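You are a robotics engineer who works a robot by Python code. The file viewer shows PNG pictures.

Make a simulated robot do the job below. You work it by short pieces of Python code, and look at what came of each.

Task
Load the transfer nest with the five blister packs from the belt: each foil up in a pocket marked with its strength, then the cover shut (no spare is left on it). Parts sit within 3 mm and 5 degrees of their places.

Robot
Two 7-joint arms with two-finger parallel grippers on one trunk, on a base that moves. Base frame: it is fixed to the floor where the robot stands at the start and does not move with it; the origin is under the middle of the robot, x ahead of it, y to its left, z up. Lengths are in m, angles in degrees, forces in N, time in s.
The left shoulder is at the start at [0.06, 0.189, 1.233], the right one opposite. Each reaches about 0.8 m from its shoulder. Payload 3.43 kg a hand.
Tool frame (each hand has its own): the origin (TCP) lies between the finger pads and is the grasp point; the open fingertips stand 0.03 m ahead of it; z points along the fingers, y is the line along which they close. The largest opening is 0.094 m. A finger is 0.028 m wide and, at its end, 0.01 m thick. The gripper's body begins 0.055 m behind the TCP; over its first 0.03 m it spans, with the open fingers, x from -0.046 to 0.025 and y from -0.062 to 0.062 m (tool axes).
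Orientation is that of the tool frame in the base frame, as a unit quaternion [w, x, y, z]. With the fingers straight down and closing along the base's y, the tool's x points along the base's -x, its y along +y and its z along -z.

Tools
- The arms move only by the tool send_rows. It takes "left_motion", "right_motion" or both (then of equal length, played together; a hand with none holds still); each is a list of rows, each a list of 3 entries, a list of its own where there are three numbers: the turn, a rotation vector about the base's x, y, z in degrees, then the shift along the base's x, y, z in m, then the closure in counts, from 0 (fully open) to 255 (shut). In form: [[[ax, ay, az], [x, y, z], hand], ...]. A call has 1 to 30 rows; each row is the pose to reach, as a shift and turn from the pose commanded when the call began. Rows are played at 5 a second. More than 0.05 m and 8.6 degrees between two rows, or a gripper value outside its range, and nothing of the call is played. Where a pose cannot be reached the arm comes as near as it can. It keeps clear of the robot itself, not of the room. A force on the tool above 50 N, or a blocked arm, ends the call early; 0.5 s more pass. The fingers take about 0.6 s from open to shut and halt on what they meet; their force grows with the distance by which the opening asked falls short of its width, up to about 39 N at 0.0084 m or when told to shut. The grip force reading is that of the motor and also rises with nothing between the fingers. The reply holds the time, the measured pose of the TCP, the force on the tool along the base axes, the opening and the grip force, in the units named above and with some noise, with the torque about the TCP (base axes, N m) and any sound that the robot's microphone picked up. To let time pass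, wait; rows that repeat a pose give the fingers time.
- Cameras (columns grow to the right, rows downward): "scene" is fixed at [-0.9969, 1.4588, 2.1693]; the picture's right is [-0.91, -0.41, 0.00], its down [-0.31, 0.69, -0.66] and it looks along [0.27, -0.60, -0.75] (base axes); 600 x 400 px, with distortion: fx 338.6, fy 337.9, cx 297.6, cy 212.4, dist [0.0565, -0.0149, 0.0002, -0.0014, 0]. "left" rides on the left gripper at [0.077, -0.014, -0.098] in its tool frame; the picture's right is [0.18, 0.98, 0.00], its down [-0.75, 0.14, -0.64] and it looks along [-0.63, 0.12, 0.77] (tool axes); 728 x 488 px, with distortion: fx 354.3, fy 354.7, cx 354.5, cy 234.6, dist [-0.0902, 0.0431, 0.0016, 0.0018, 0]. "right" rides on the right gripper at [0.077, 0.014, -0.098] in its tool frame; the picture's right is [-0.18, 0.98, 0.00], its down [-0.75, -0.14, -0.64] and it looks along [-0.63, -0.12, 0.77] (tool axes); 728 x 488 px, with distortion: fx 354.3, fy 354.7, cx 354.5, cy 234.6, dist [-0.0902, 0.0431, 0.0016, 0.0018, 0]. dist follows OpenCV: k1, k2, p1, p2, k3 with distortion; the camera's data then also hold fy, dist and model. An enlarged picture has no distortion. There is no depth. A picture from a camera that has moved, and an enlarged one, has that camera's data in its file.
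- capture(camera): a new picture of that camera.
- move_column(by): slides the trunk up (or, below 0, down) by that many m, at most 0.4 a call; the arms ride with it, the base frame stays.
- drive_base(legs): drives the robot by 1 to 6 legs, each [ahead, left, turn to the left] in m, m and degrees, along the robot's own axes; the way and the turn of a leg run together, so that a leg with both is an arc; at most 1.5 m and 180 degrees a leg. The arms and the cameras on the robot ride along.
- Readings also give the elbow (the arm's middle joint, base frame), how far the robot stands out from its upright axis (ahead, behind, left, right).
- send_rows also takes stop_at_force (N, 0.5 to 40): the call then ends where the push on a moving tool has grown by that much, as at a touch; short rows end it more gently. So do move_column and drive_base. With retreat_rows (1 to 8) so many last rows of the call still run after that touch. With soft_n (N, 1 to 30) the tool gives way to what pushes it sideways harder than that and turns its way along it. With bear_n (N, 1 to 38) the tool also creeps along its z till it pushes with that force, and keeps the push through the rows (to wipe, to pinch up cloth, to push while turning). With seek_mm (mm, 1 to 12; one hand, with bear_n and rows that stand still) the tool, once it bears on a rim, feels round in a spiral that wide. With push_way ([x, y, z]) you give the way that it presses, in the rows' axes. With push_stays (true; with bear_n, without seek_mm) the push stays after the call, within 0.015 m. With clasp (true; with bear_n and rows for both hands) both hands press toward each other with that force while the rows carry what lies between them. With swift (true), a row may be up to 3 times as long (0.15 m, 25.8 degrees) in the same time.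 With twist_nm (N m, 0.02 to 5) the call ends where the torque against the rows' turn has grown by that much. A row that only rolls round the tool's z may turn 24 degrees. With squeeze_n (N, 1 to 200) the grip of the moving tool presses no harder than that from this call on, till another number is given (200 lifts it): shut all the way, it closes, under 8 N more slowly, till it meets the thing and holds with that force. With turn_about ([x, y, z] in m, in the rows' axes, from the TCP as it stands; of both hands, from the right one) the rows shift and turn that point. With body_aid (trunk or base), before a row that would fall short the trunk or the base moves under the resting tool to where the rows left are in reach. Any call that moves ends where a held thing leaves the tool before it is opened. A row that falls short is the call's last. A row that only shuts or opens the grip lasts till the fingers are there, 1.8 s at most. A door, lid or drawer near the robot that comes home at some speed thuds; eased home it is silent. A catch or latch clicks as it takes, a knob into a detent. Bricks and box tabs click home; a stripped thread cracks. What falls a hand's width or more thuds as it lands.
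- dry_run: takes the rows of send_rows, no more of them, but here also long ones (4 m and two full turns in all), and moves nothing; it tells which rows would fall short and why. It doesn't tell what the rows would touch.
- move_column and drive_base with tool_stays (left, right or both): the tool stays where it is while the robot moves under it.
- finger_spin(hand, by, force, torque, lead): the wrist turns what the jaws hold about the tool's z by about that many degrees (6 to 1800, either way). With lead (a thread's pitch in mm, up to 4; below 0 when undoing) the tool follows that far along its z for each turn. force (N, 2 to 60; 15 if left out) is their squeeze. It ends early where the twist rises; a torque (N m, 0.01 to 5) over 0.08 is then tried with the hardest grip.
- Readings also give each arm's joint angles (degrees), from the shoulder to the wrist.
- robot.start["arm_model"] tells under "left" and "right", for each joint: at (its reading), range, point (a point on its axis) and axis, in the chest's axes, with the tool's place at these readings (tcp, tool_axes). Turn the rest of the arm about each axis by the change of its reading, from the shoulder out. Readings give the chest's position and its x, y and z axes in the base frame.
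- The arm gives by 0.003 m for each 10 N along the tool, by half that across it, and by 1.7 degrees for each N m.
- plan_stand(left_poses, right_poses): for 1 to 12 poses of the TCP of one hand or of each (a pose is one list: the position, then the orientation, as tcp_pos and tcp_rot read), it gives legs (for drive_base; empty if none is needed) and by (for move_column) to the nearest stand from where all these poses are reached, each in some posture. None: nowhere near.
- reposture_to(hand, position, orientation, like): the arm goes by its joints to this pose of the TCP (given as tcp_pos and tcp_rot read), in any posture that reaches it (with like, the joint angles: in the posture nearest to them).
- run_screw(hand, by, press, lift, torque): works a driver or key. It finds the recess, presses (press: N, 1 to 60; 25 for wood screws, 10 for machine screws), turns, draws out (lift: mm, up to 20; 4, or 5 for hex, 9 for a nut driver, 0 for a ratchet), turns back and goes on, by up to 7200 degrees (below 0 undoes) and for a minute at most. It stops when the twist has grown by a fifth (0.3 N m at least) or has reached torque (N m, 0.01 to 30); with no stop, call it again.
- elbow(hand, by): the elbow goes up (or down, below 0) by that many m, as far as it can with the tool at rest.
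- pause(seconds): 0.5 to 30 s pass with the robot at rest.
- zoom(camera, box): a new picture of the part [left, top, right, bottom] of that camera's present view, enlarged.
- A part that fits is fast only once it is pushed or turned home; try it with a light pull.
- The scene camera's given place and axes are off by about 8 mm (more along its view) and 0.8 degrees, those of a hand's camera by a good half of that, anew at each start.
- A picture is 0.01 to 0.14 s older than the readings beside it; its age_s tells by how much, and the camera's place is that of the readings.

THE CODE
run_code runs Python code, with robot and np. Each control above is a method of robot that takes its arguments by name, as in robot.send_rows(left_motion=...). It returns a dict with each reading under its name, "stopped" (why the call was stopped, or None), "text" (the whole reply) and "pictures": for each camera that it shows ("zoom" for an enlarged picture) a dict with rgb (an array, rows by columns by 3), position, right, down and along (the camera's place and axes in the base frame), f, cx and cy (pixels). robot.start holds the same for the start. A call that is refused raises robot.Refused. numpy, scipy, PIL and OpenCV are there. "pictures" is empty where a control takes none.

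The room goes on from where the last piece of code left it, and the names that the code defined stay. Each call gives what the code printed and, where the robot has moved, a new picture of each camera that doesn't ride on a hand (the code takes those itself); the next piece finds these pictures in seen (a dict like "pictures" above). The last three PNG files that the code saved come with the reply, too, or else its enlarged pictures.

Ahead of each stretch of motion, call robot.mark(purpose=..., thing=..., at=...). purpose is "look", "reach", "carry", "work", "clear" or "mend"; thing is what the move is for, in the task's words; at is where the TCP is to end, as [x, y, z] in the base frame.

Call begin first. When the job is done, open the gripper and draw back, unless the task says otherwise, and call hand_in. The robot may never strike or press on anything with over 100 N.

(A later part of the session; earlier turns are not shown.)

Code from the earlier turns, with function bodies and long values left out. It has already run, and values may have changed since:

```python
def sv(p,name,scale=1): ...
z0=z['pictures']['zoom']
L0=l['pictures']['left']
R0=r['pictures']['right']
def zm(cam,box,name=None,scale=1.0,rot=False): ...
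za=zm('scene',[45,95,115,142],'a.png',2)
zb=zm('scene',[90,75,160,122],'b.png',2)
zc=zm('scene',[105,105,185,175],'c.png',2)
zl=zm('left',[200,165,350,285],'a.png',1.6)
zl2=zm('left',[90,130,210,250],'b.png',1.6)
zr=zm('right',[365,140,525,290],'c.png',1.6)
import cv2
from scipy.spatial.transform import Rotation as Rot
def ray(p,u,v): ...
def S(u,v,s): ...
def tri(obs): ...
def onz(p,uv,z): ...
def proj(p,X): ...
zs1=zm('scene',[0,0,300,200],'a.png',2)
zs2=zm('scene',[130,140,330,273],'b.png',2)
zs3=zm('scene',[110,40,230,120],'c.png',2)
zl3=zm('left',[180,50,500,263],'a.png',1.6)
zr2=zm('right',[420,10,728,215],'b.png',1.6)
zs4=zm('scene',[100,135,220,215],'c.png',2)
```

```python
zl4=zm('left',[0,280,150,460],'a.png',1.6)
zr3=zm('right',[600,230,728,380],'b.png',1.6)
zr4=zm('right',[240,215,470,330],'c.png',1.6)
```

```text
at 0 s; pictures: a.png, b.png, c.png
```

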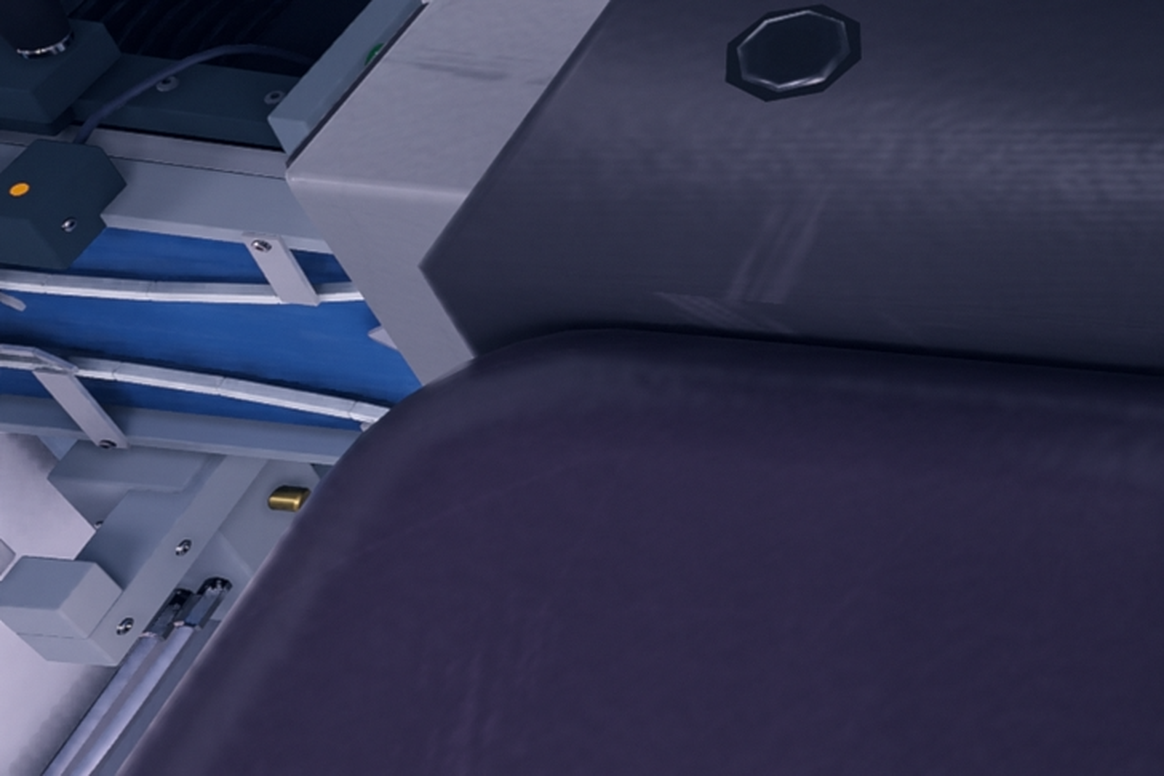

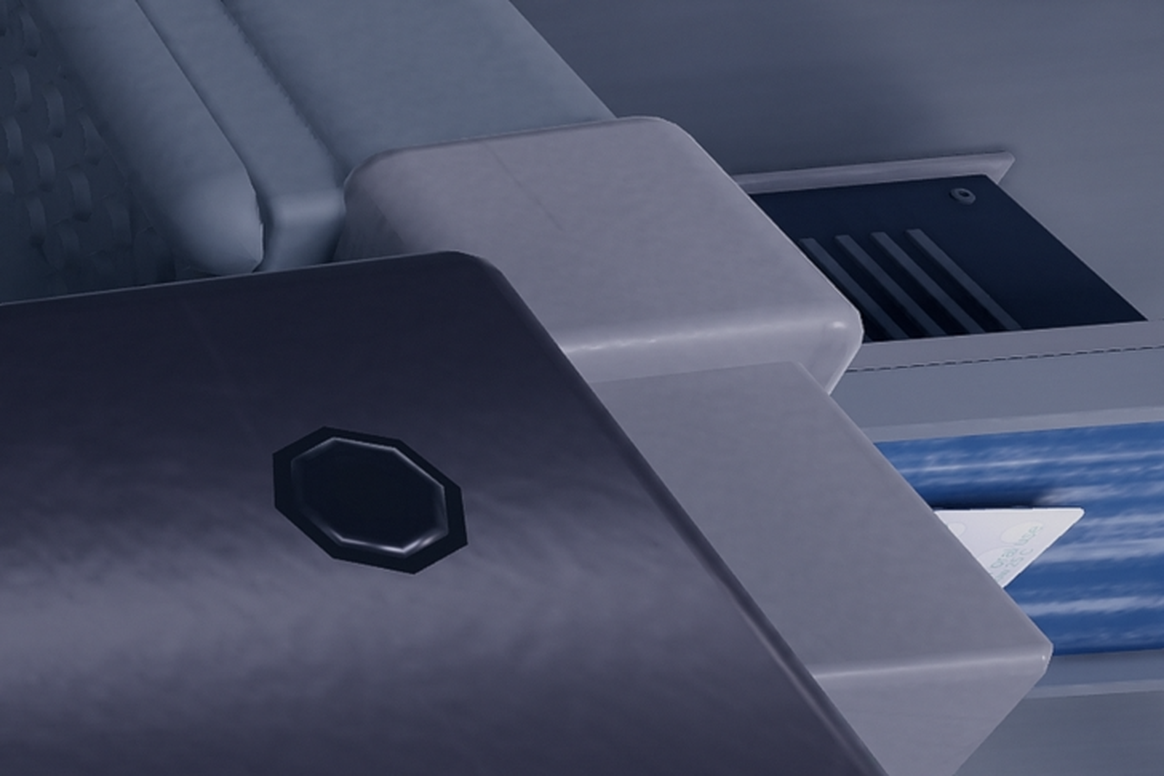

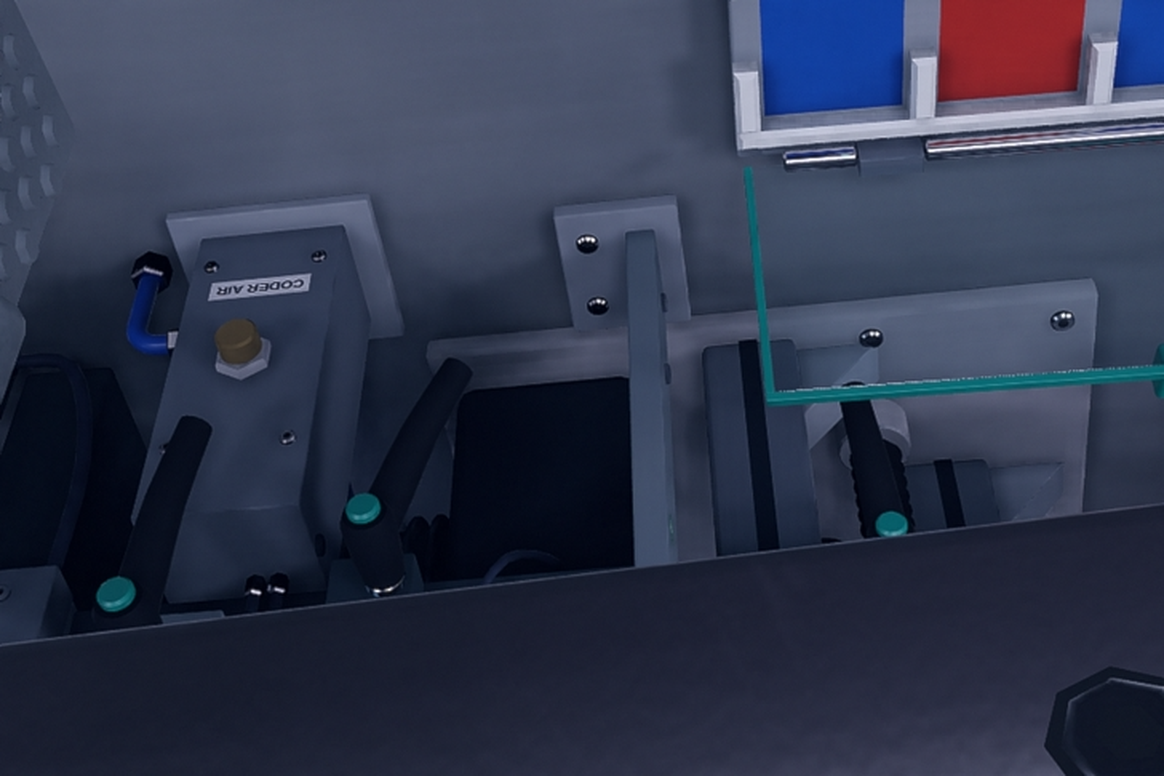

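```python
from scipy.optimize import least_squares
for p in (z0,za,zb,zc,zs1,zs2,zs3,zs4): p['cam']='scene'
for p in (L0,zl,zl2,zl3,zl4): p['cam']='left'
for p in (R0,zr,zr2,zr3,zr4): p['cam']='right'
CAL={c:np.zeros(6) for c in('scene','left','right')}
def cor(p,cal=None):
    c=(cal or CAL)[p['cam']]
    R=np.stack([p['right'],p['down'],p['along']],1)
    u,s,vt=np.linalg.svd(R);R=u@vt
    q=dict(p);q['position']=p['position']+R@c[3:]
    R2=R@Rot.from_rotvec(c[:3]).as_matrix()
    q['right'],q['down'],q['along']=R2.T
    return q
h=lambda p,u,v:(p,S(u,v,1.6)); s=lambda p,u,v:(p,S(u,v,2))
LM={
'Tt':[h(zl3,370,302),h(zr2,350,344),s(zs4,633,250)],
'Tb':[h(zl3,378,278),h(zr2,329,325),s(zs4,645,280)],
'St':[h(zl3,87,238),h(zr2,71,381),s(zs4,761,143)],
'Sb':[h(zl3,106,217),h(zr2,63,360),s(zs4,770,174)],
'Ct':[h(zl3,852,402),h(zr2,889,265),s(zs4,374,484)],
'Cb':[h(zl3,846,377),h(zr2,852,248),s(zs4,387,515)],
'y1':[h(zl,434,106),s(zc,719,435)],
'y2':[h(zl,644,149),h(zr2,492,519),s(zc,658,483)],
'y3':[h(zl3,716,574),h(zr2,865,475),s(zc,463,633)],
'y4':[h(zl3,820,594),h(zr2,992,460),s(zc,395,687)],
'nP':[h(zl,886,264),h(zr2,606,551),s(zc,547,555)],
'nM':[h(zl2,335,196),h(zr,257,167),s(zc,951,254)],
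'fP':[h(zl,802,581),s(zc,394,491)],
'fM':[h(zr,274,443),s(zc,806,200)],
's1':[h(zl2,226,639),h(zr,120,539),s(zc,820,146)],
's2':[h(zr,602,617),s(zc,521,268)],
's3':[h(zr,408,635),s(zc,615,202)],
'd1':[h(zl3,586,52),h(zr2,219,95),s(zs2,283,494)],
'd2':[h(zl3,1060,176),h(zr2,781,12),s(zs2,40,743)],
'led':[h(zl4,19,189),s(zb,1149,203)],
'p100':[h(zr3,1084,510),s(za,370,693)],
'cvM':[h(zr,305,700),s(zc,722,42)],
'lab1':[h(zl2,382,222),h(zr,292,176)],
'lab2':[h(zl2,610,272),h(zr,448,162)],
}
names=list(LM)
X0=np.array([tri(LM[n])[0] for n in names])
def res(x):
    cal={c:x[6*i:6*i+6] for i,c in enumerate(('scene','left','right'))}
    X=dict(zip(names,x[18:].reshape(-1,3)));r=[]
    for n in names:
        for p,uv in LM[n]:
            r+=list((proj(cor(p,cal),X[n])[0]-uv)/1.0)
    r+=list(cal['scene'][:3]/np.radians(.6))+list(cal['scene'][3:]/np.array([.006,.006,.012]))
    for c in('left','right'): r+=list(cal[c][:3]/np.radians(.35))+list(cal[c][3:]/np.array([.003,.003,.005]))
    for a,b in(('Tt','St'),('Tb','Sb'),('nP','nM'),('fP','nP'),('fM','nM'),('y1','y4'),('y2','y3'),('y1','y2'),('d1','d2'),('s2','s3')): r.append((X[a][2]-X[b][2])/.0005)
    return np.array(r)
sol=least_squares(res,np.r_[np.zeros(18),X0.ravel()],loss='soft_l1')
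for i,c in enumerate(('scene','left','right')):
    CAL[c]=sol.x[6*i:6*i+6];print(c,np.degrees(CAL[c][:3]),CAL[c][3:]*1000)
XL=dict(zip(names,sol.x[18:].reshape(-1,3)))
for n in names: print(n,XL[n],[np.round(proj(cor(p),XL[n])[0]-uv,1) for p,uv in LM[n]])
tcp=np.array(robot.start['left_tcp_pos'])
print(proj(cor(zb),[tcp+[.014,.057,-.03],tcp+[-.014,.057,-.03],tcp+[-.014,.047,-.03]])*2)
tcp=np.array(robot.start['right_tcp_pos'])
print(proj(cor(zs3),[tcp+[.014,.057,-.03],tcp+[-.014,.057,-.03],tcp+[-.014,.047,-.03]])*2)
```

```text
scene [0.424  0.6904 0.1508] [ 4.4862 -1.6088  2.498 ]
left [-0.0891  0.137   0.1799] [ 0.5835  2.3176 -2.5408]
right [ 0.0626 -0.124   0.2134] [-0.017  -1.4829  6.401 ]
Tt [0.5216 0.1898 0.6847] [array([-0.1, -0. ]), array([0.1, 0.1]), array([0.1, 0.2])]
Tb [0.521  0.1891 0.6582] [array([-0.5,  0.3]), array([ 0.5, -0.1]), array([0.3, 0.1])]
St [0.5144 0.0598 0.6847] [array([-0.5,  0. ]), array([ 0.2, -0.1]), array([-0.2,  0.5])]
Sb [0.5139 0.0605 0.6583] [array([ 0.2, -0.2]), array([-0.1,  0.3]), array([0.1, 0.3])]
Ct [0.5355 0.4346 0.6744] [array([ 0. , -0.1]), array([-0., -0.]), array([-0.2, -0.1])]
Cb [0.5353 0.4352 0.6473] [array([0.2, 0.3]), array([-0.1, -0.1]), array([0.3, 0. ])]
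y1 [0.563  0.167  0.7906] [array([0. , 0.1]), array([0.2, 0.1])]
y2 [0.5659 0.2167 0.7906] [array([-0.1, -0.2]), array([0.3, 0.4]), array([ 0. , -0.1])]
y3 [0.5743 0.366  0.7907] [array([ 0.4, -0. ]), array([-0.2,  0.3]), array([0.5, 0.4])]
y4 [0.5771 0.4156 0.7905] [array([0.1, 0.3]), array([0. , 0.1]), array([0.5, 0.1])]
nP [0.6017 0.2786 0.7727] [array([-0.1, -0.3]), array([-0.1, -0.2]), array([-1.3, -0.5])]
nM [ 0.5726 -0.0534  0.7728] [array([ 0. , -0.2]), array([-0.1,  0. ]), array([-0.6,  0.1])]
fP [0.7191 0.2685 0.7726] [array([0.2, 0.1]), array([ 0.4, -0.3])]
fM [ 0.6894 -0.0631  0.7728] [array([-0. ,  0.1]), array([0.1, 0.3])]
s1 [ 0.7368 -0.1305  0.7598] [array([ 0. , -0.3]), array([0. , 0.2]), array([-0.4, -0.2])]
s2 [0.8135 0.0575 0.7633] [array([0.2, 0.3]), array([0.5, 0.1])]
s3 [ 0.8085 -0.0221  0.7633] [array([-0.1,  0.1]), array([0. , 0.3])]
d1 [0.529  0.2798 0.1199] [array([ 0.8, -0.3]), array([-0.9,  0.3]), array([-0.3,  0.4])]
d2 [0.5535 0.7099 0.1199] [array([-0.5,  0.2]), array([ 0.7, -0. ]), array([ 0.6, -0.2])]
led [ 0.7446 -0.1725  0.9701] [array([0.1, 0.1]), array([ 0.2, -0.1])]
p100 [0.8746 0.48   0.9547] [array([-0. , -0.4]), array([-0.2, -0.4])]
cvM [ 0.717  -0.0636  0.8779] [array([-0.1, -0.4]), array([-0.7, -0.6])]
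lab1 [ 0.5764 -0.0424  0.7754] [array([-0. ,  0.2]), array([-0.1, -0.3])]
lab2 [0.5814 0.0088 0.7745] [array([-0. ,  0.2]), array([-0.1, -0.3])]
[[ 959.438   762.5136]
 [1030.3585  783.5935]
 [1051.2682  767.0706]]
[[723.4114 411.7375]
 [762.941  421.6683]
 [773.1544 413.9448]]
at 0 s; pictures: none, as the robot has not moved
```

```python
ZP=0.9547
pk={'A100':(za,[(229,613),(364,540),(508,618),(370,695)]),
'B500':(za,[(561,515),(628,379),(778,371),(717,505)]),
'C500':(zb,[(103,583),(299,487),(379,533),(183,631)]),
'D250':(zb,[(394,461),(451,388),(659,401),(603,474)]),
'E250':(zb,[(639,345),(642,278)])}
PK={}
for n,(p,c) in pk.items():
    P=np.array([onz(cor(p),S(u,v,2),ZP) for u,v in c]);PK[n]=P
    e=np.roll(P,-1,0)-P
    print(n,P.mean(0),np.linalg.norm(e,axis=1),np.degrees(np.arctan2(e[:,1],e[:,0])))
print(PK['E250'], onz(cor(zb),S(845,255,2),ZP), onz(cor(zb),S(860,318,2),ZP), onz(cor(zl4),S(367,336,1.6),ZP))
# belt edges
for uv in [(380,790),(1200,265),(0,725),(1200,15)]: print('belt edge',onz(cor(za),S(*uv,2),0.953))
print('guide tip',onz(cor(zb),S(492,298,2),0.96),onz(cor(zb),S(800,390,2),0.96))
# header lower edge on the plane of cabinet front
def onplane(p,uv,P0,n):
    o,d=ray(p,*uv);return o+d*((P0-o)@n)/(d@n)
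dv=XL['d2']-XL['d1'];nf=np.array([dv[1],-dv[0],0]);nf/=np.linalg.norm(nf);print(np.degrees(np.arctan2(nf[1],nf[0])))
for uv in [(18,220),(390,66),(550,5)]: print('header',onplane(cor(zs1),S(*uv,2),XL['d1'],nf),onplane(cor(zs1),S(*uv,2),XL['d1']+nf*.02,nf))
print('base front',[onz(cor(zs2),S(*uv,2),0.2) for uv in[(535,430),(600,340),(650,295)]])
print('handle',tri([(cor(L0),S(225,103,1.5)),(cor(R0),S(570,130,1.5)),(cor(zs4),S(903,122,2))]))
```

```text
A100 [0.9109 0.4477 0.9547] [0.0522 0.0844 0.0534 0.0844] [-98.4353 170.812   81.5816  -9.9923]
B500 [0.8968 0.324  0.9547] [0.0866 0.0532 0.0857 0.0535] [ -58.664  -149.8535  121.5849   31.1116]
C500 [0.9083 0.1662 0.9547] [0.0844 0.0534 0.0844 0.0535] [-102.1328  166.6719   77.9527  -13.3087]
D250 [0.8745 0.0504 0.9547] [0.0541 0.0857 0.0539 0.0848] [ -69.8455 -161.9182  109.1376   18.1948]
E250 [ 0.8973 -0.0387  0.9547] [0.0542 0.0542] [-49.3381 130.6619]
[[ 0.8796 -0.0181  0.9547]
 [ 0.915  -0.0592  0.9547]] [ 0.8526 -0.1079  0.9547] [ 0.8135 -0.0713  0.9547] [ 0.8519 -0.1146  0.9547]
belt edge [0.8297 0.5177 0.953 ]
belt edge [0.8086 0.1533 0.953 ]
belt edge [0.9773 0.5447 0.953 ]
belt edge [0.9376 0.0145 0.953 ]
guide tip [ 0.9504 -0.0154  0.96  ] [ 0.7901 -0.0116  0.96  ]
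-3.2591094440616115
header [0.5527 0.696  1.5707] [0.5722 0.6865 1.5632]
header [0.527  0.2444 1.5713] [0.5461 0.2292 1.5638]
header [ 0.5125 -0.0091  1.5663] [ 0.5315 -0.0275  1.5587]
base front [array([0.2383, 0.1018, 0.2   ]), array([ 0.2465, -0.073 ,  0.2   ]), array([ 0.2288, -0.1759,  0.2   ])]
handle (array([ 0.4695, -0.0348,  0.6501]), [3.8, 2.3, 1.7])
at 0 s; pictures: none, as the robot has not moved
```

```python
def Rdown(yaw,tilt=0): # tool frame, fingers down, camera toward the robot; yaw about base z
    return Rot.from_euler('z',yaw,degrees=True)*Rot.from_euler('y',180-tilt,degrees=True)
def q4(R): x,y,z,w=R.as_quat();return [w,x,y,z]
def fromq(q): return Rot.from_quat([q[1],q[2],q[3],q[0]])
packs={'A100':(0.911,0.448,-9.6),'B500':(0.897,0.324,-58.5),'C500':(0.908,0.166,78),'D250':(0.8745,0.050,18),'E250':(0.865,-0.065,39)}
cn=(XL['nP']+XL['nM']+XL['fP']+XL['fM'])/4;print(cn)
ex=np.array([np.cos(np.radians(-4.9)),np.sin(np.radians(-4.9)),0]);ey=np.array([-ex[1],ex[0],0])
pock=[cn+ex*.004+ey*.065*k for k in(2,1,0,-1,-2)]
poses=[[x,y,0.98]+q4(Rdown(a)) for x,y,a in packs.values()]+[[p[0],p[1],0.795]+q4(Rdown(-4.9)) for p in pock]
print(robot.plan_stand(left_poses=poses)['text'])
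print(robot.plan_stand(right_poses=poses)['text'])
print(robot.plan_stand(left_poses=poses[:2]+poses[5:7],right_poses=poses[2:5]+poses[7:])['text'])
for i in range(5): print(i,robot.plan_stand(left_poses=[poses[i]])['text'])
for z in (0.2,0.25,0.28): print(z,[onz(cor(zs2),S(*uv,2),z)[:2] for uv in[(535,430),(600,340),(650,295),(560,490),(650,530),(780,568),(880,495),(925,420)]])
print('wheels',[onz(cor(zs2),S(*uv,2),0.07) for uv in[(570,563),(782,643)]])
S0=robot.start['pictures']['scene'];S0['cam']='scene'
sv(S0,'a.png',2)
```

```text
[0.6457 0.1076 0.7727]
legs: [[0.225, 0.3, 0.0], [0.0, 0.0, -90.0]]
by: 0.0
legs: [[0.225, 0.3, 0.0], [0.0, 0.0, 60.0]]
by: 0.0
legs: None
by: None
0 legs: [[0.3, 0.45, 0.0], [0.0, 0.0, -90.0]]
by: 0.0
1 legs: [[0.3, 0.45, 0.0], [0.0, 0.0, -90.0]]
by: 0.0
2 legs: [[0.225, 0.225, 0.0], [0.0, 0.0, -90.0]]
by: 0.0
3 legs: [[0.225, 0.0, 0.0], [0.0, 0.0, -90.0]]
by: 0.0
4 legs: [[0.225, 0.0, 0.0], [0.0, 0.0, -90.0]]
by: 0.0
0.2 [array([0.2383, 0.1018]), array([ 0.2465, -0.073 ]), array([ 0.2288, -0.1759]), array([0.1544, 0.1753]), array([0.0176, 0.1849]), array([-0.1581,  0.1713]), array([-0.2189,  0.0164]), array([-0.2166, -0.1223])]
0.25 [array([0.2068, 0.1361]), array([ 0.2148, -0.0342]), array([ 0.1976, -0.1345]), array([0.1251, 0.2078]), array([-0.0083,  0.2172]), array([-0.1795,  0.2039]), array([-0.2387,  0.0529]), array([-0.2365, -0.0823])]
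0.28 [array([0.188 , 0.1568]), array([ 0.1958, -0.011 ]), array([ 0.1789, -0.1097]), array([0.1075, 0.2273]), array([-0.0238,  0.2365]), array([-0.1923,  0.2235]), array([-0.2506,  0.0748]), array([-0.2484, -0.0583])]
wheels [array([0.1521, 0.192 , 0.07  ]), array([-0.1611,  0.1917,  0.07  ])]
at 0 s; pictures: scene, a.png
```

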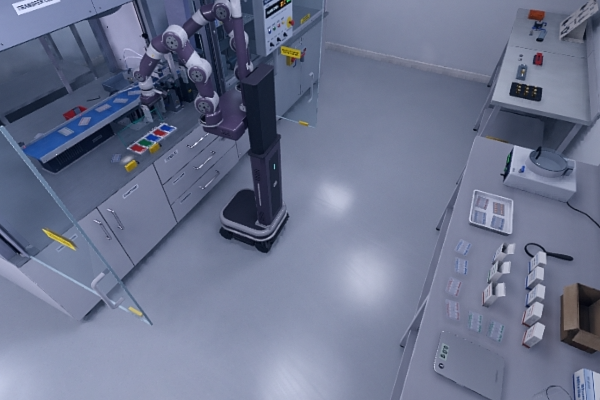

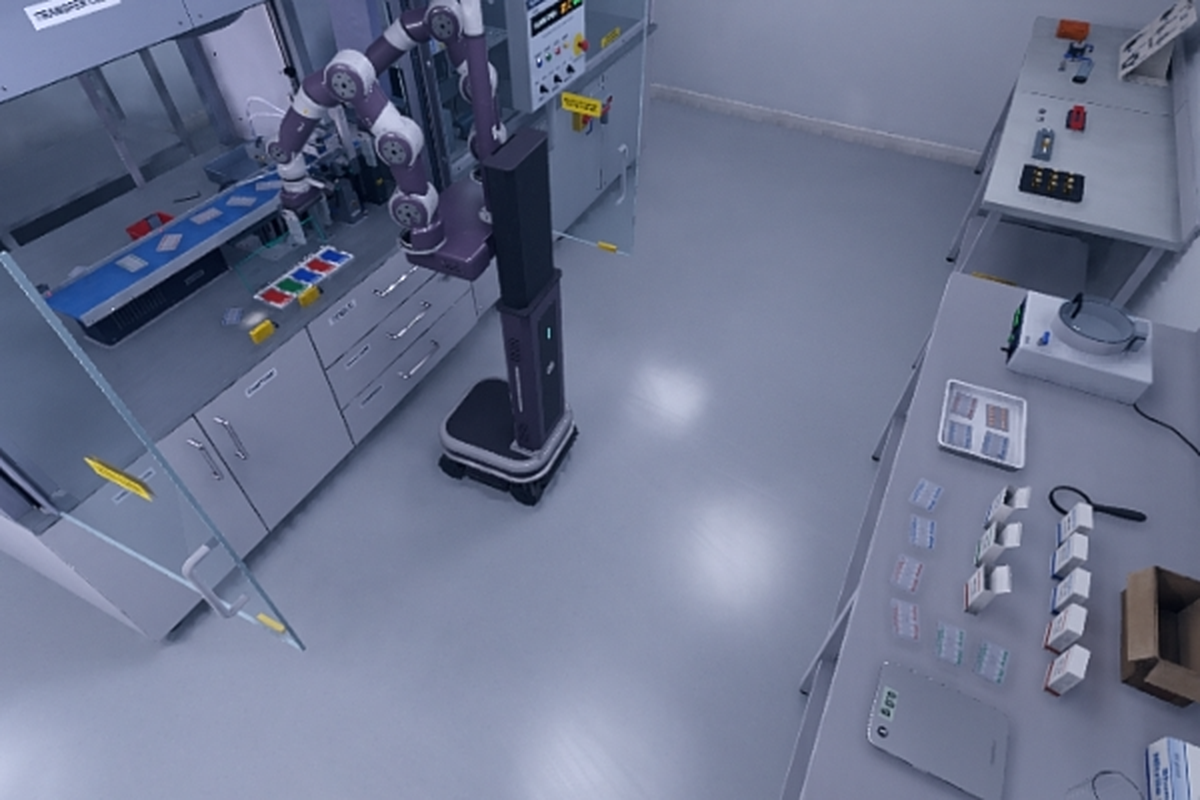

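```python
p0=np.array(robot.start['left_tcp_pos']);Q0=fromq(robot.start['left_tcp_rot'])
def test(bx,by,hd,dz):
    Rb=Rot.from_euler('z',hd,degrees=True)
    def row(P,yaw):
        pl=Rb.inv().apply(np.array(P)-[bx,by,0])-[0,0,dz]
        return [list((Rdown(yaw-hd)*Q0.inv()).as_rotvec(degrees=True)),list(pl-p0),60]
    rows=[]
    for (x,y,a),k in zip(packs.values(),(1,0,3,2,4)):
        rows+=[row([x,y,1.02],a),row([x,y,0.979],a),row([pock[k][0],pock[k][1],0.94],-4.9),row([pock[k][0],pock[k][1],0.86],-4.9),row([pock[k][0],pock[k][1],0.795],-4.9),row([pock[k][0],pock[k][1],0.94],-4.9)]
    print((bx,by,hd,dz),robot.dry_run(left_motion=rows)['text'])
test(.26,.29,-90,-.05)
test(.25,.29,-90,-.05)
test(.24,.29,-90,-.04)
test(.275,.29,-90,-.05)
```

```text
Traceback (most recent call last):
  File "code11", line 11, in <module>
    test(.26,.29,-90,-.05)
    ~~~~^^^^^^^^^^^^^^^^^^
  File "code11", line 10, in test
    print((bx,by,hd,dz),robot.dry_run(left_motion=rows)['text'])
                        ~~~~~~~~~~~~~^^^^^^^^^^^^^^^^^^
Refused: row 25 goes too far
at 0 s; pictures: scene
```

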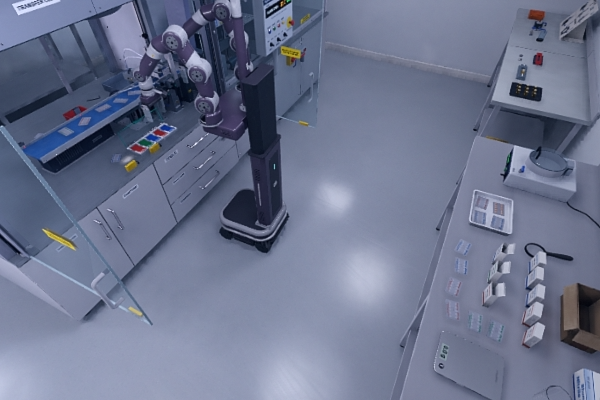

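```python
def zm(cam,box,name=None,scale=1.0,rot=False):
    p=robot.zoom(camera=cam,box=[int(round(b)) for b in box])['pictures']['zoom'];p['cam']=cam
    if name: sv(p,name,scale)
    return p
zs5=zm('scene',[120,108,165,138],'a.png',2)
zs6=zm('scene',[118,130,158,157],'b.png',2)
zr5=zm('right',[440,240,530,300],'c.png',1.6)
```

```text
at 0 s; pictures: a.png, b.png, c.png
```

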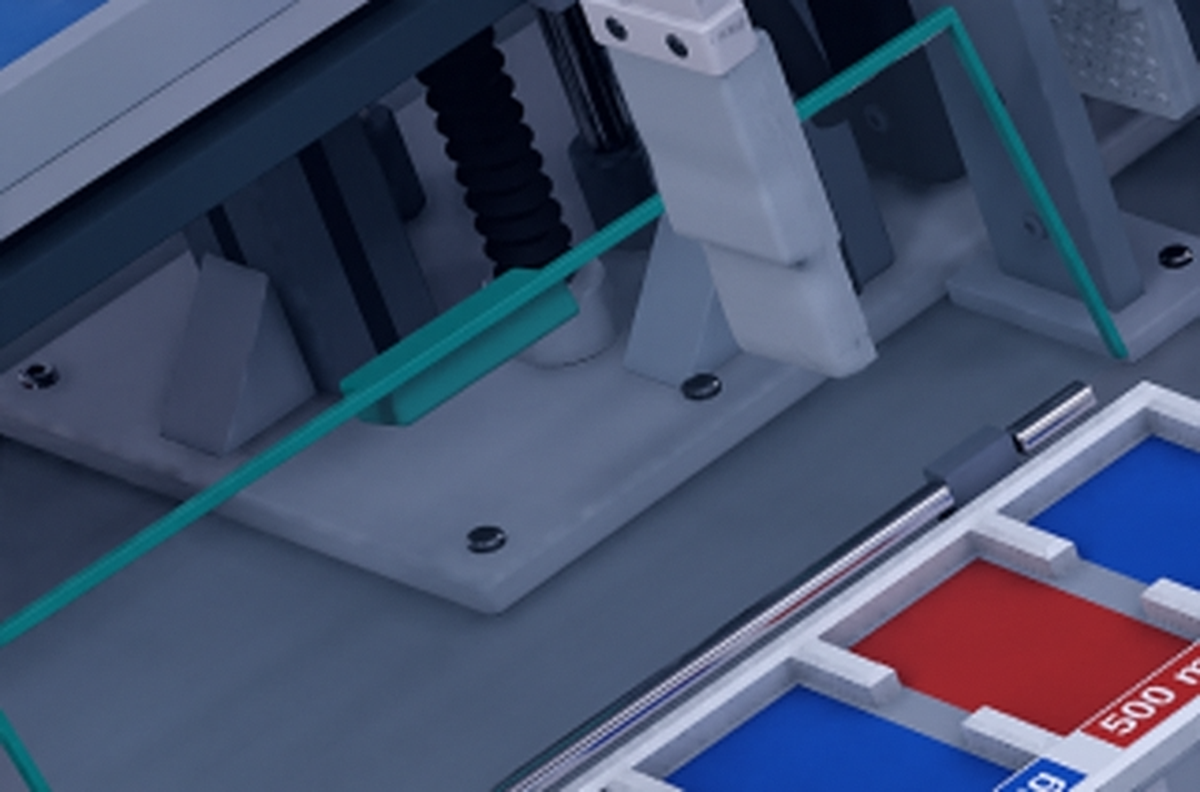

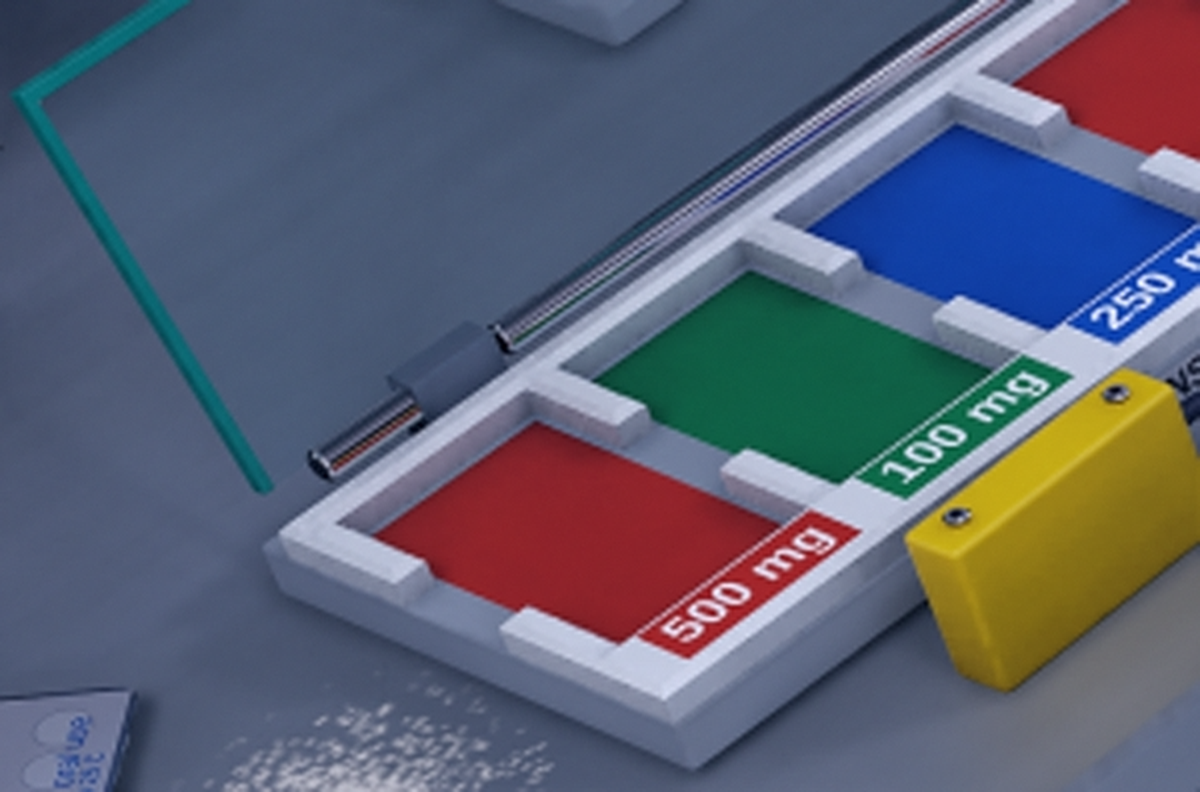

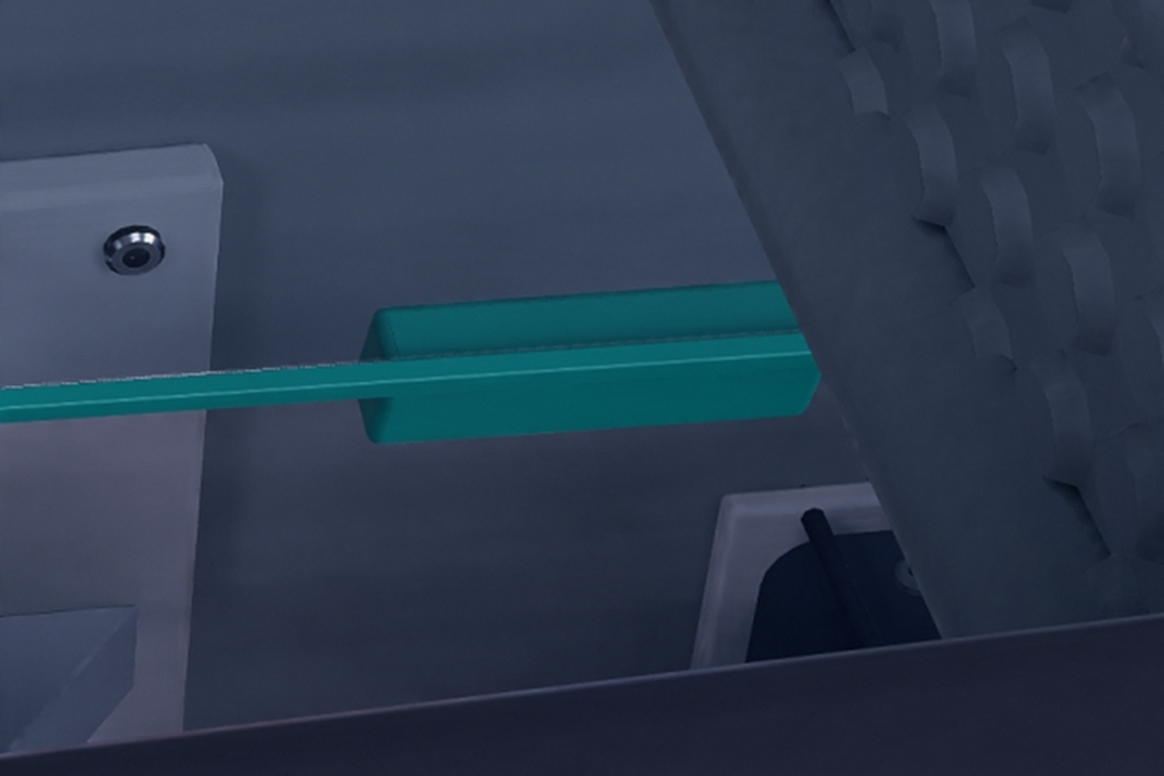

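```python
def test(bx,by,hd,dz):
    Rb=Rot.from_euler('z',hd,degrees=True)
    def row(P,yaw):
        pl=Rb.inv().apply(np.array(P)-[bx,by,0])-[0,0,dz]
        return [list((Rdown(yaw-hd)*Q0.inv()).as_rotvec(degrees=True)),list(pl-p0),60]
    rows=[]
    for (x,y,a),k in zip(packs.values(),(1,0,3,2,4)):
        rows+=[row([x,y,1.02],a),row([x,y,0.979],a),row([pock[k][0],pock[k][1],0.94],-4.9),row([pock[k][0],pock[k][1],0.86],-4.9),row([pock[k][0],pock[k][1],0.795],-4.9),row([pock[k][0],pock[k][1],0.94],-4.9)]
    print((bx,by,hd,dz),robot.dry_run(left_motion=rows[:12])['text'],'|||',robot.dry_run(left_motion=rows[12:])['text'])
test(.26,.29,-90,-.05)
test(.25,.29,-90,-.05)
test(.24,.29,-90,-.04)
test(.275,.29,-90,-.05)
```

```text
(0.26, 0.29, -90, -0.05) every row is in reach ||| every row is in reach
(0.25, 0.29, -90, -0.05) left hand would fall short: row 1 (row 1: joint 6 at its end (1 is at the shoulder); short by 0.008 m and 1.0 degrees; another posture of the arm reaches the last pose; with body_aid the robot looks for a place from which the rows are in reach) ||| every row is in reach
(0.24, 0.29, -90, -0.04) left hand would fall short: row 1 (row 1: joint 6 at its end (1 is at the shoulder); short by 0.012 m and 2.0 degrees; another posture of the arm reaches the last pose; with body_aid the robot looks for a place from which the rows are in reach) ||| every row is in reach
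(0.275, 0.29, -90, -0.05) every row is in reach ||| every row is in reach
at 0 s; pictures: scene
```

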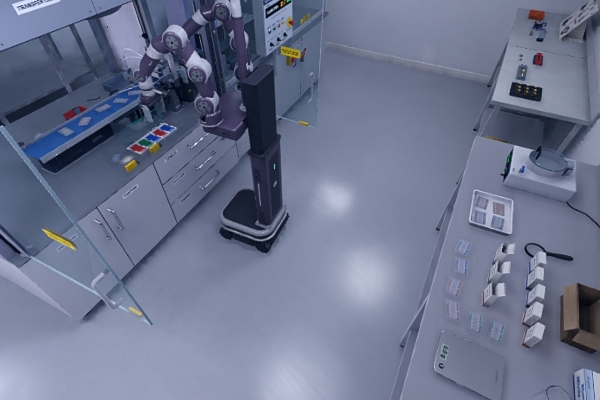

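```python
robot.mark(purpose='reach',thing='blister packs on the belt',at=[0.554,-0.046,1.103])
r=robot.move_column(by=-0.05);print(r['text'])
zs7=zm('scene',[100,68,160,108],'a.png',2)
th=np.radians(-90);M=np.array([[np.sin(th),-(1-np.cos(th))],[1-np.cos(th),np.sin(th)]])/th
v=np.linalg.solve(M,[0.27,0.29]);print(v)
r=robot.drive_base(legs=[[float(v[0]),float(v[1]),-90]]);print(r['text'])
def cap(cam='left',name=None,scale=1.5):
    r=robot.capture(camera=cam);p=r['pictures'][cam];p['cam']=cam
    if name: sv(p,name,scale)
    return p
L1=cap('left','b.png');R1=cap('right','c.png')
```

```text
clock: 1.2
left_tcp_pos: [0.3362, 0.2852, 1.1049]
left_tcp_rot: [-0.001, -0.001, 1.0, -0.001]
left_ft_force: [0.2, 0.0, 0.6]
left_wrist_torque: [-0.03, 0.02, -0.01]
left_width: 0.094
left_finger_force: 0.2
left_joint angles: [19.3, 0.8, 16.0, 119.9, 0.0, 43.2, -19.3]
left_elbow: [0.1373, 0.2179, 1.4837]
right_tcp_pos: [0.3455, -0.0573, 1.1559]
right_tcp_rot: [-0.001, 0.0, 1.0, 0.0]
right_ft_force: [-0.1, 0.4, 0.0]
right_wrist_torque: [-0.01, -0.03, 0.01]
right_width: 0.0939
right_finger_force: 0.1
right_joint angles: [-24.7, 2.1, 9.6, 113.4, 0.0, 54.9, 24.7]
right_elbow: [0.1264, -0.1599, 1.492]
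trunk travel left (down, up): [-0.755, 0.235]
robot x, y, heading: [0.0006, 0.0001, 0.0]
stands out: [0.396, 0.23, 0.348, 0.275]
chest position: [0.0013, 0.0009, 1.1818]
chest axes: [[1.0, 0.0, -0.0006], [0.0, 1.0, -0.0004], [0.0006, 0.0004, 1.0]]
[-0.0157  0.4398]
clock: 5.5
left_tcp_pos: [0.564, -0.03, 1.1043]
left_tcp_rot: [-0.001, 0.697, 0.718, 0.0]
left_ft_force: [-0.2, 0.3, -0.5]
left_wrist_torque: [0.02, 0.02, 0.03]
left_width: 0.094
left_finger_force: 0.1
left_joint angles: [19.3, 0.8, 16.0, 120.0, 0.0, 43.2, -19.3]
left_elbow: [0.4887, 0.1685, 1.4809]
right_tcp_pos: [0.22, -0.0508, 1.1569]
right_tcp_rot: [0.0, 0.697, 0.717, 0.001]
right_ft_force: [-0.3, 0.5, 0.0]
right_wrist_torque: [0.01, -0.01, 0.03]
right_width: 0.0939
right_finger_force: 0.1
right_joint angles: [-24.6, 2.1, 9.6, 113.5, 0.0, 54.9, 24.6]
right_elbow: [0.1113, 0.1647, 1.4885]
trunk travel left (down, up): [-0.755, 0.235]
robot x, y, heading: [0.2691, 0.2975, -88.4]
stands out: [0.396, 0.237, 0.347, 0.276]
chest position: [0.2684, 0.2952, 1.1824]
chest axes: [[0.0304, -0.9995, -0.0007], [0.9995, 0.0304, 0.0], [0.0, -0.0007, 1.0]]
cut short: leg 1
at 5 s; pictures: scene, a.png, b.png, c.png
```

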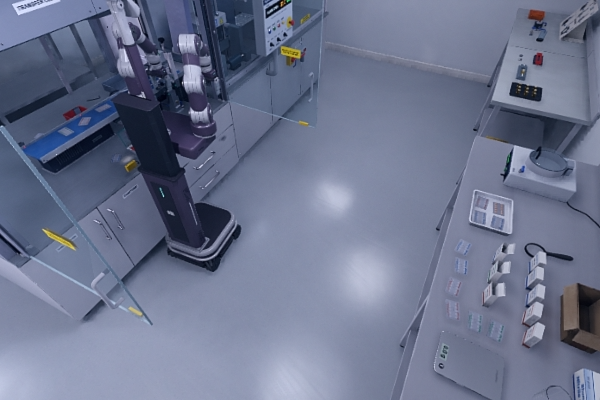

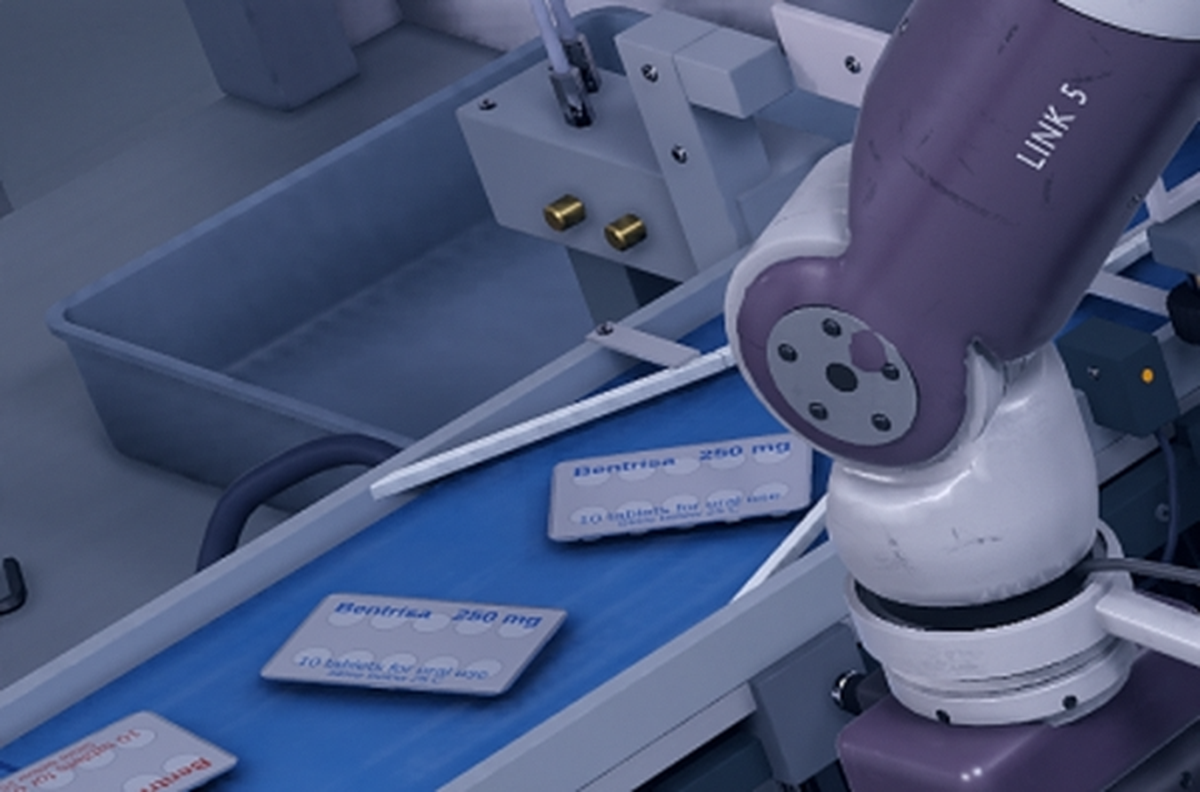

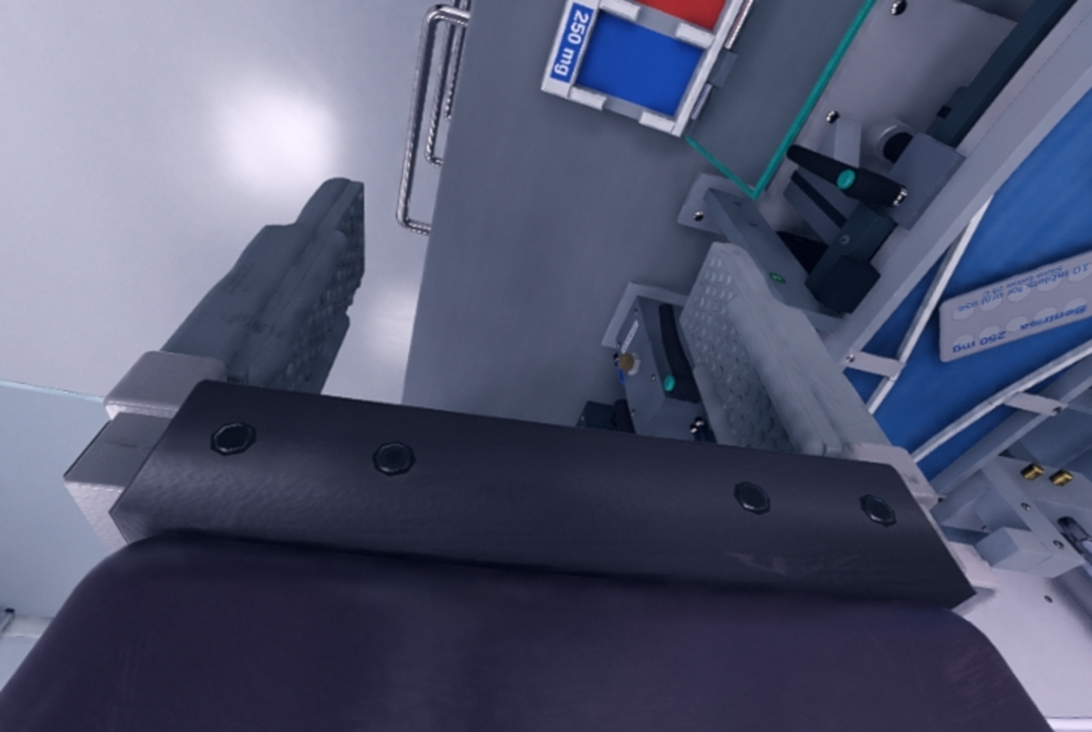

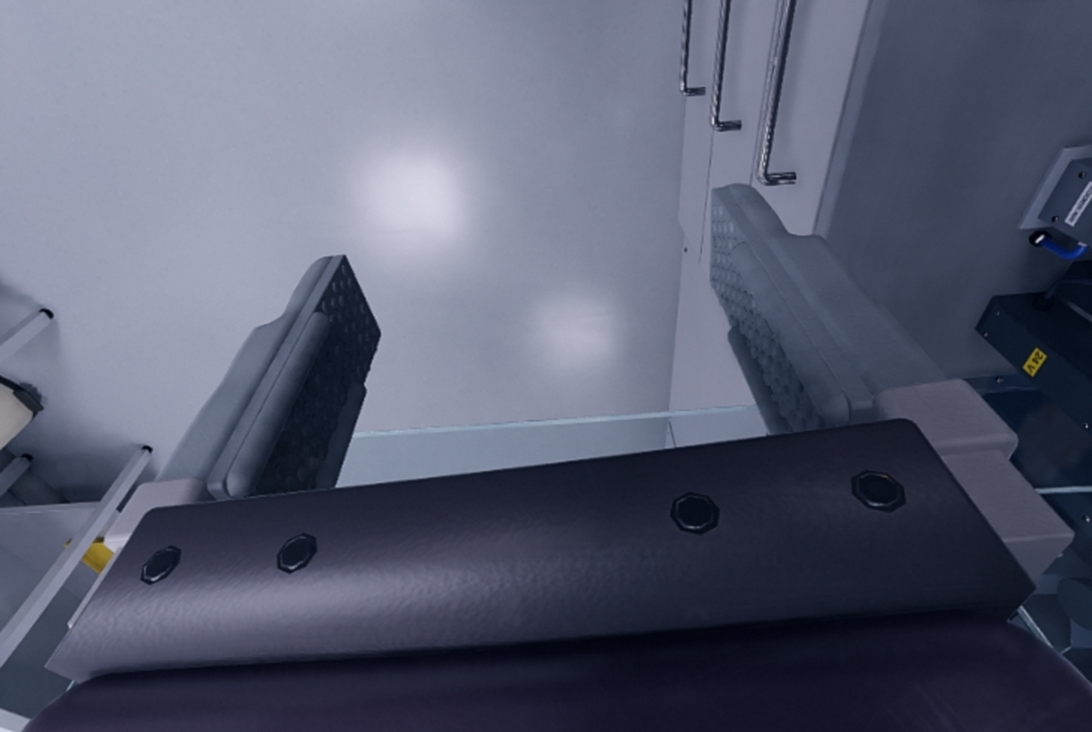

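```python
print(r['stopped']); last=r
zl5=zm('left',[350,0,520,113],'a.png',1.6)
zl6=zm('left',[440,0,680,160],'b.png',1.6)
zl7=zm('left',[545,150,728,380],'c.png',1.6)
for p in (L1,zl5,zl6,zl7): print(p['position'],p['along'],p['right'],p['f'])
```

```text
None
[0.5454 0.0446 1.2015] [ 0.1367 -0.6256 -0.7681] [ 0.9769  0.2139 -0.0005] 354.3
[0.5454 0.0446 1.2015] [ 0.1367 -0.6256 -0.7681] [ 0.9769  0.2139 -0.0005] 1405.6
[0.5454 0.0446 1.2015] [ 0.1367 -0.6256 -0.7681] [ 0.9769  0.2139 -0.0005] 1006.3
[0.5454 0.0446 1.2015] [ 0.1367 -0.6256 -0.7681] [ 0.9769  0.2139 -0.0005] 716.7
at 5 s; pictures: a.png, b.png, c.png
```

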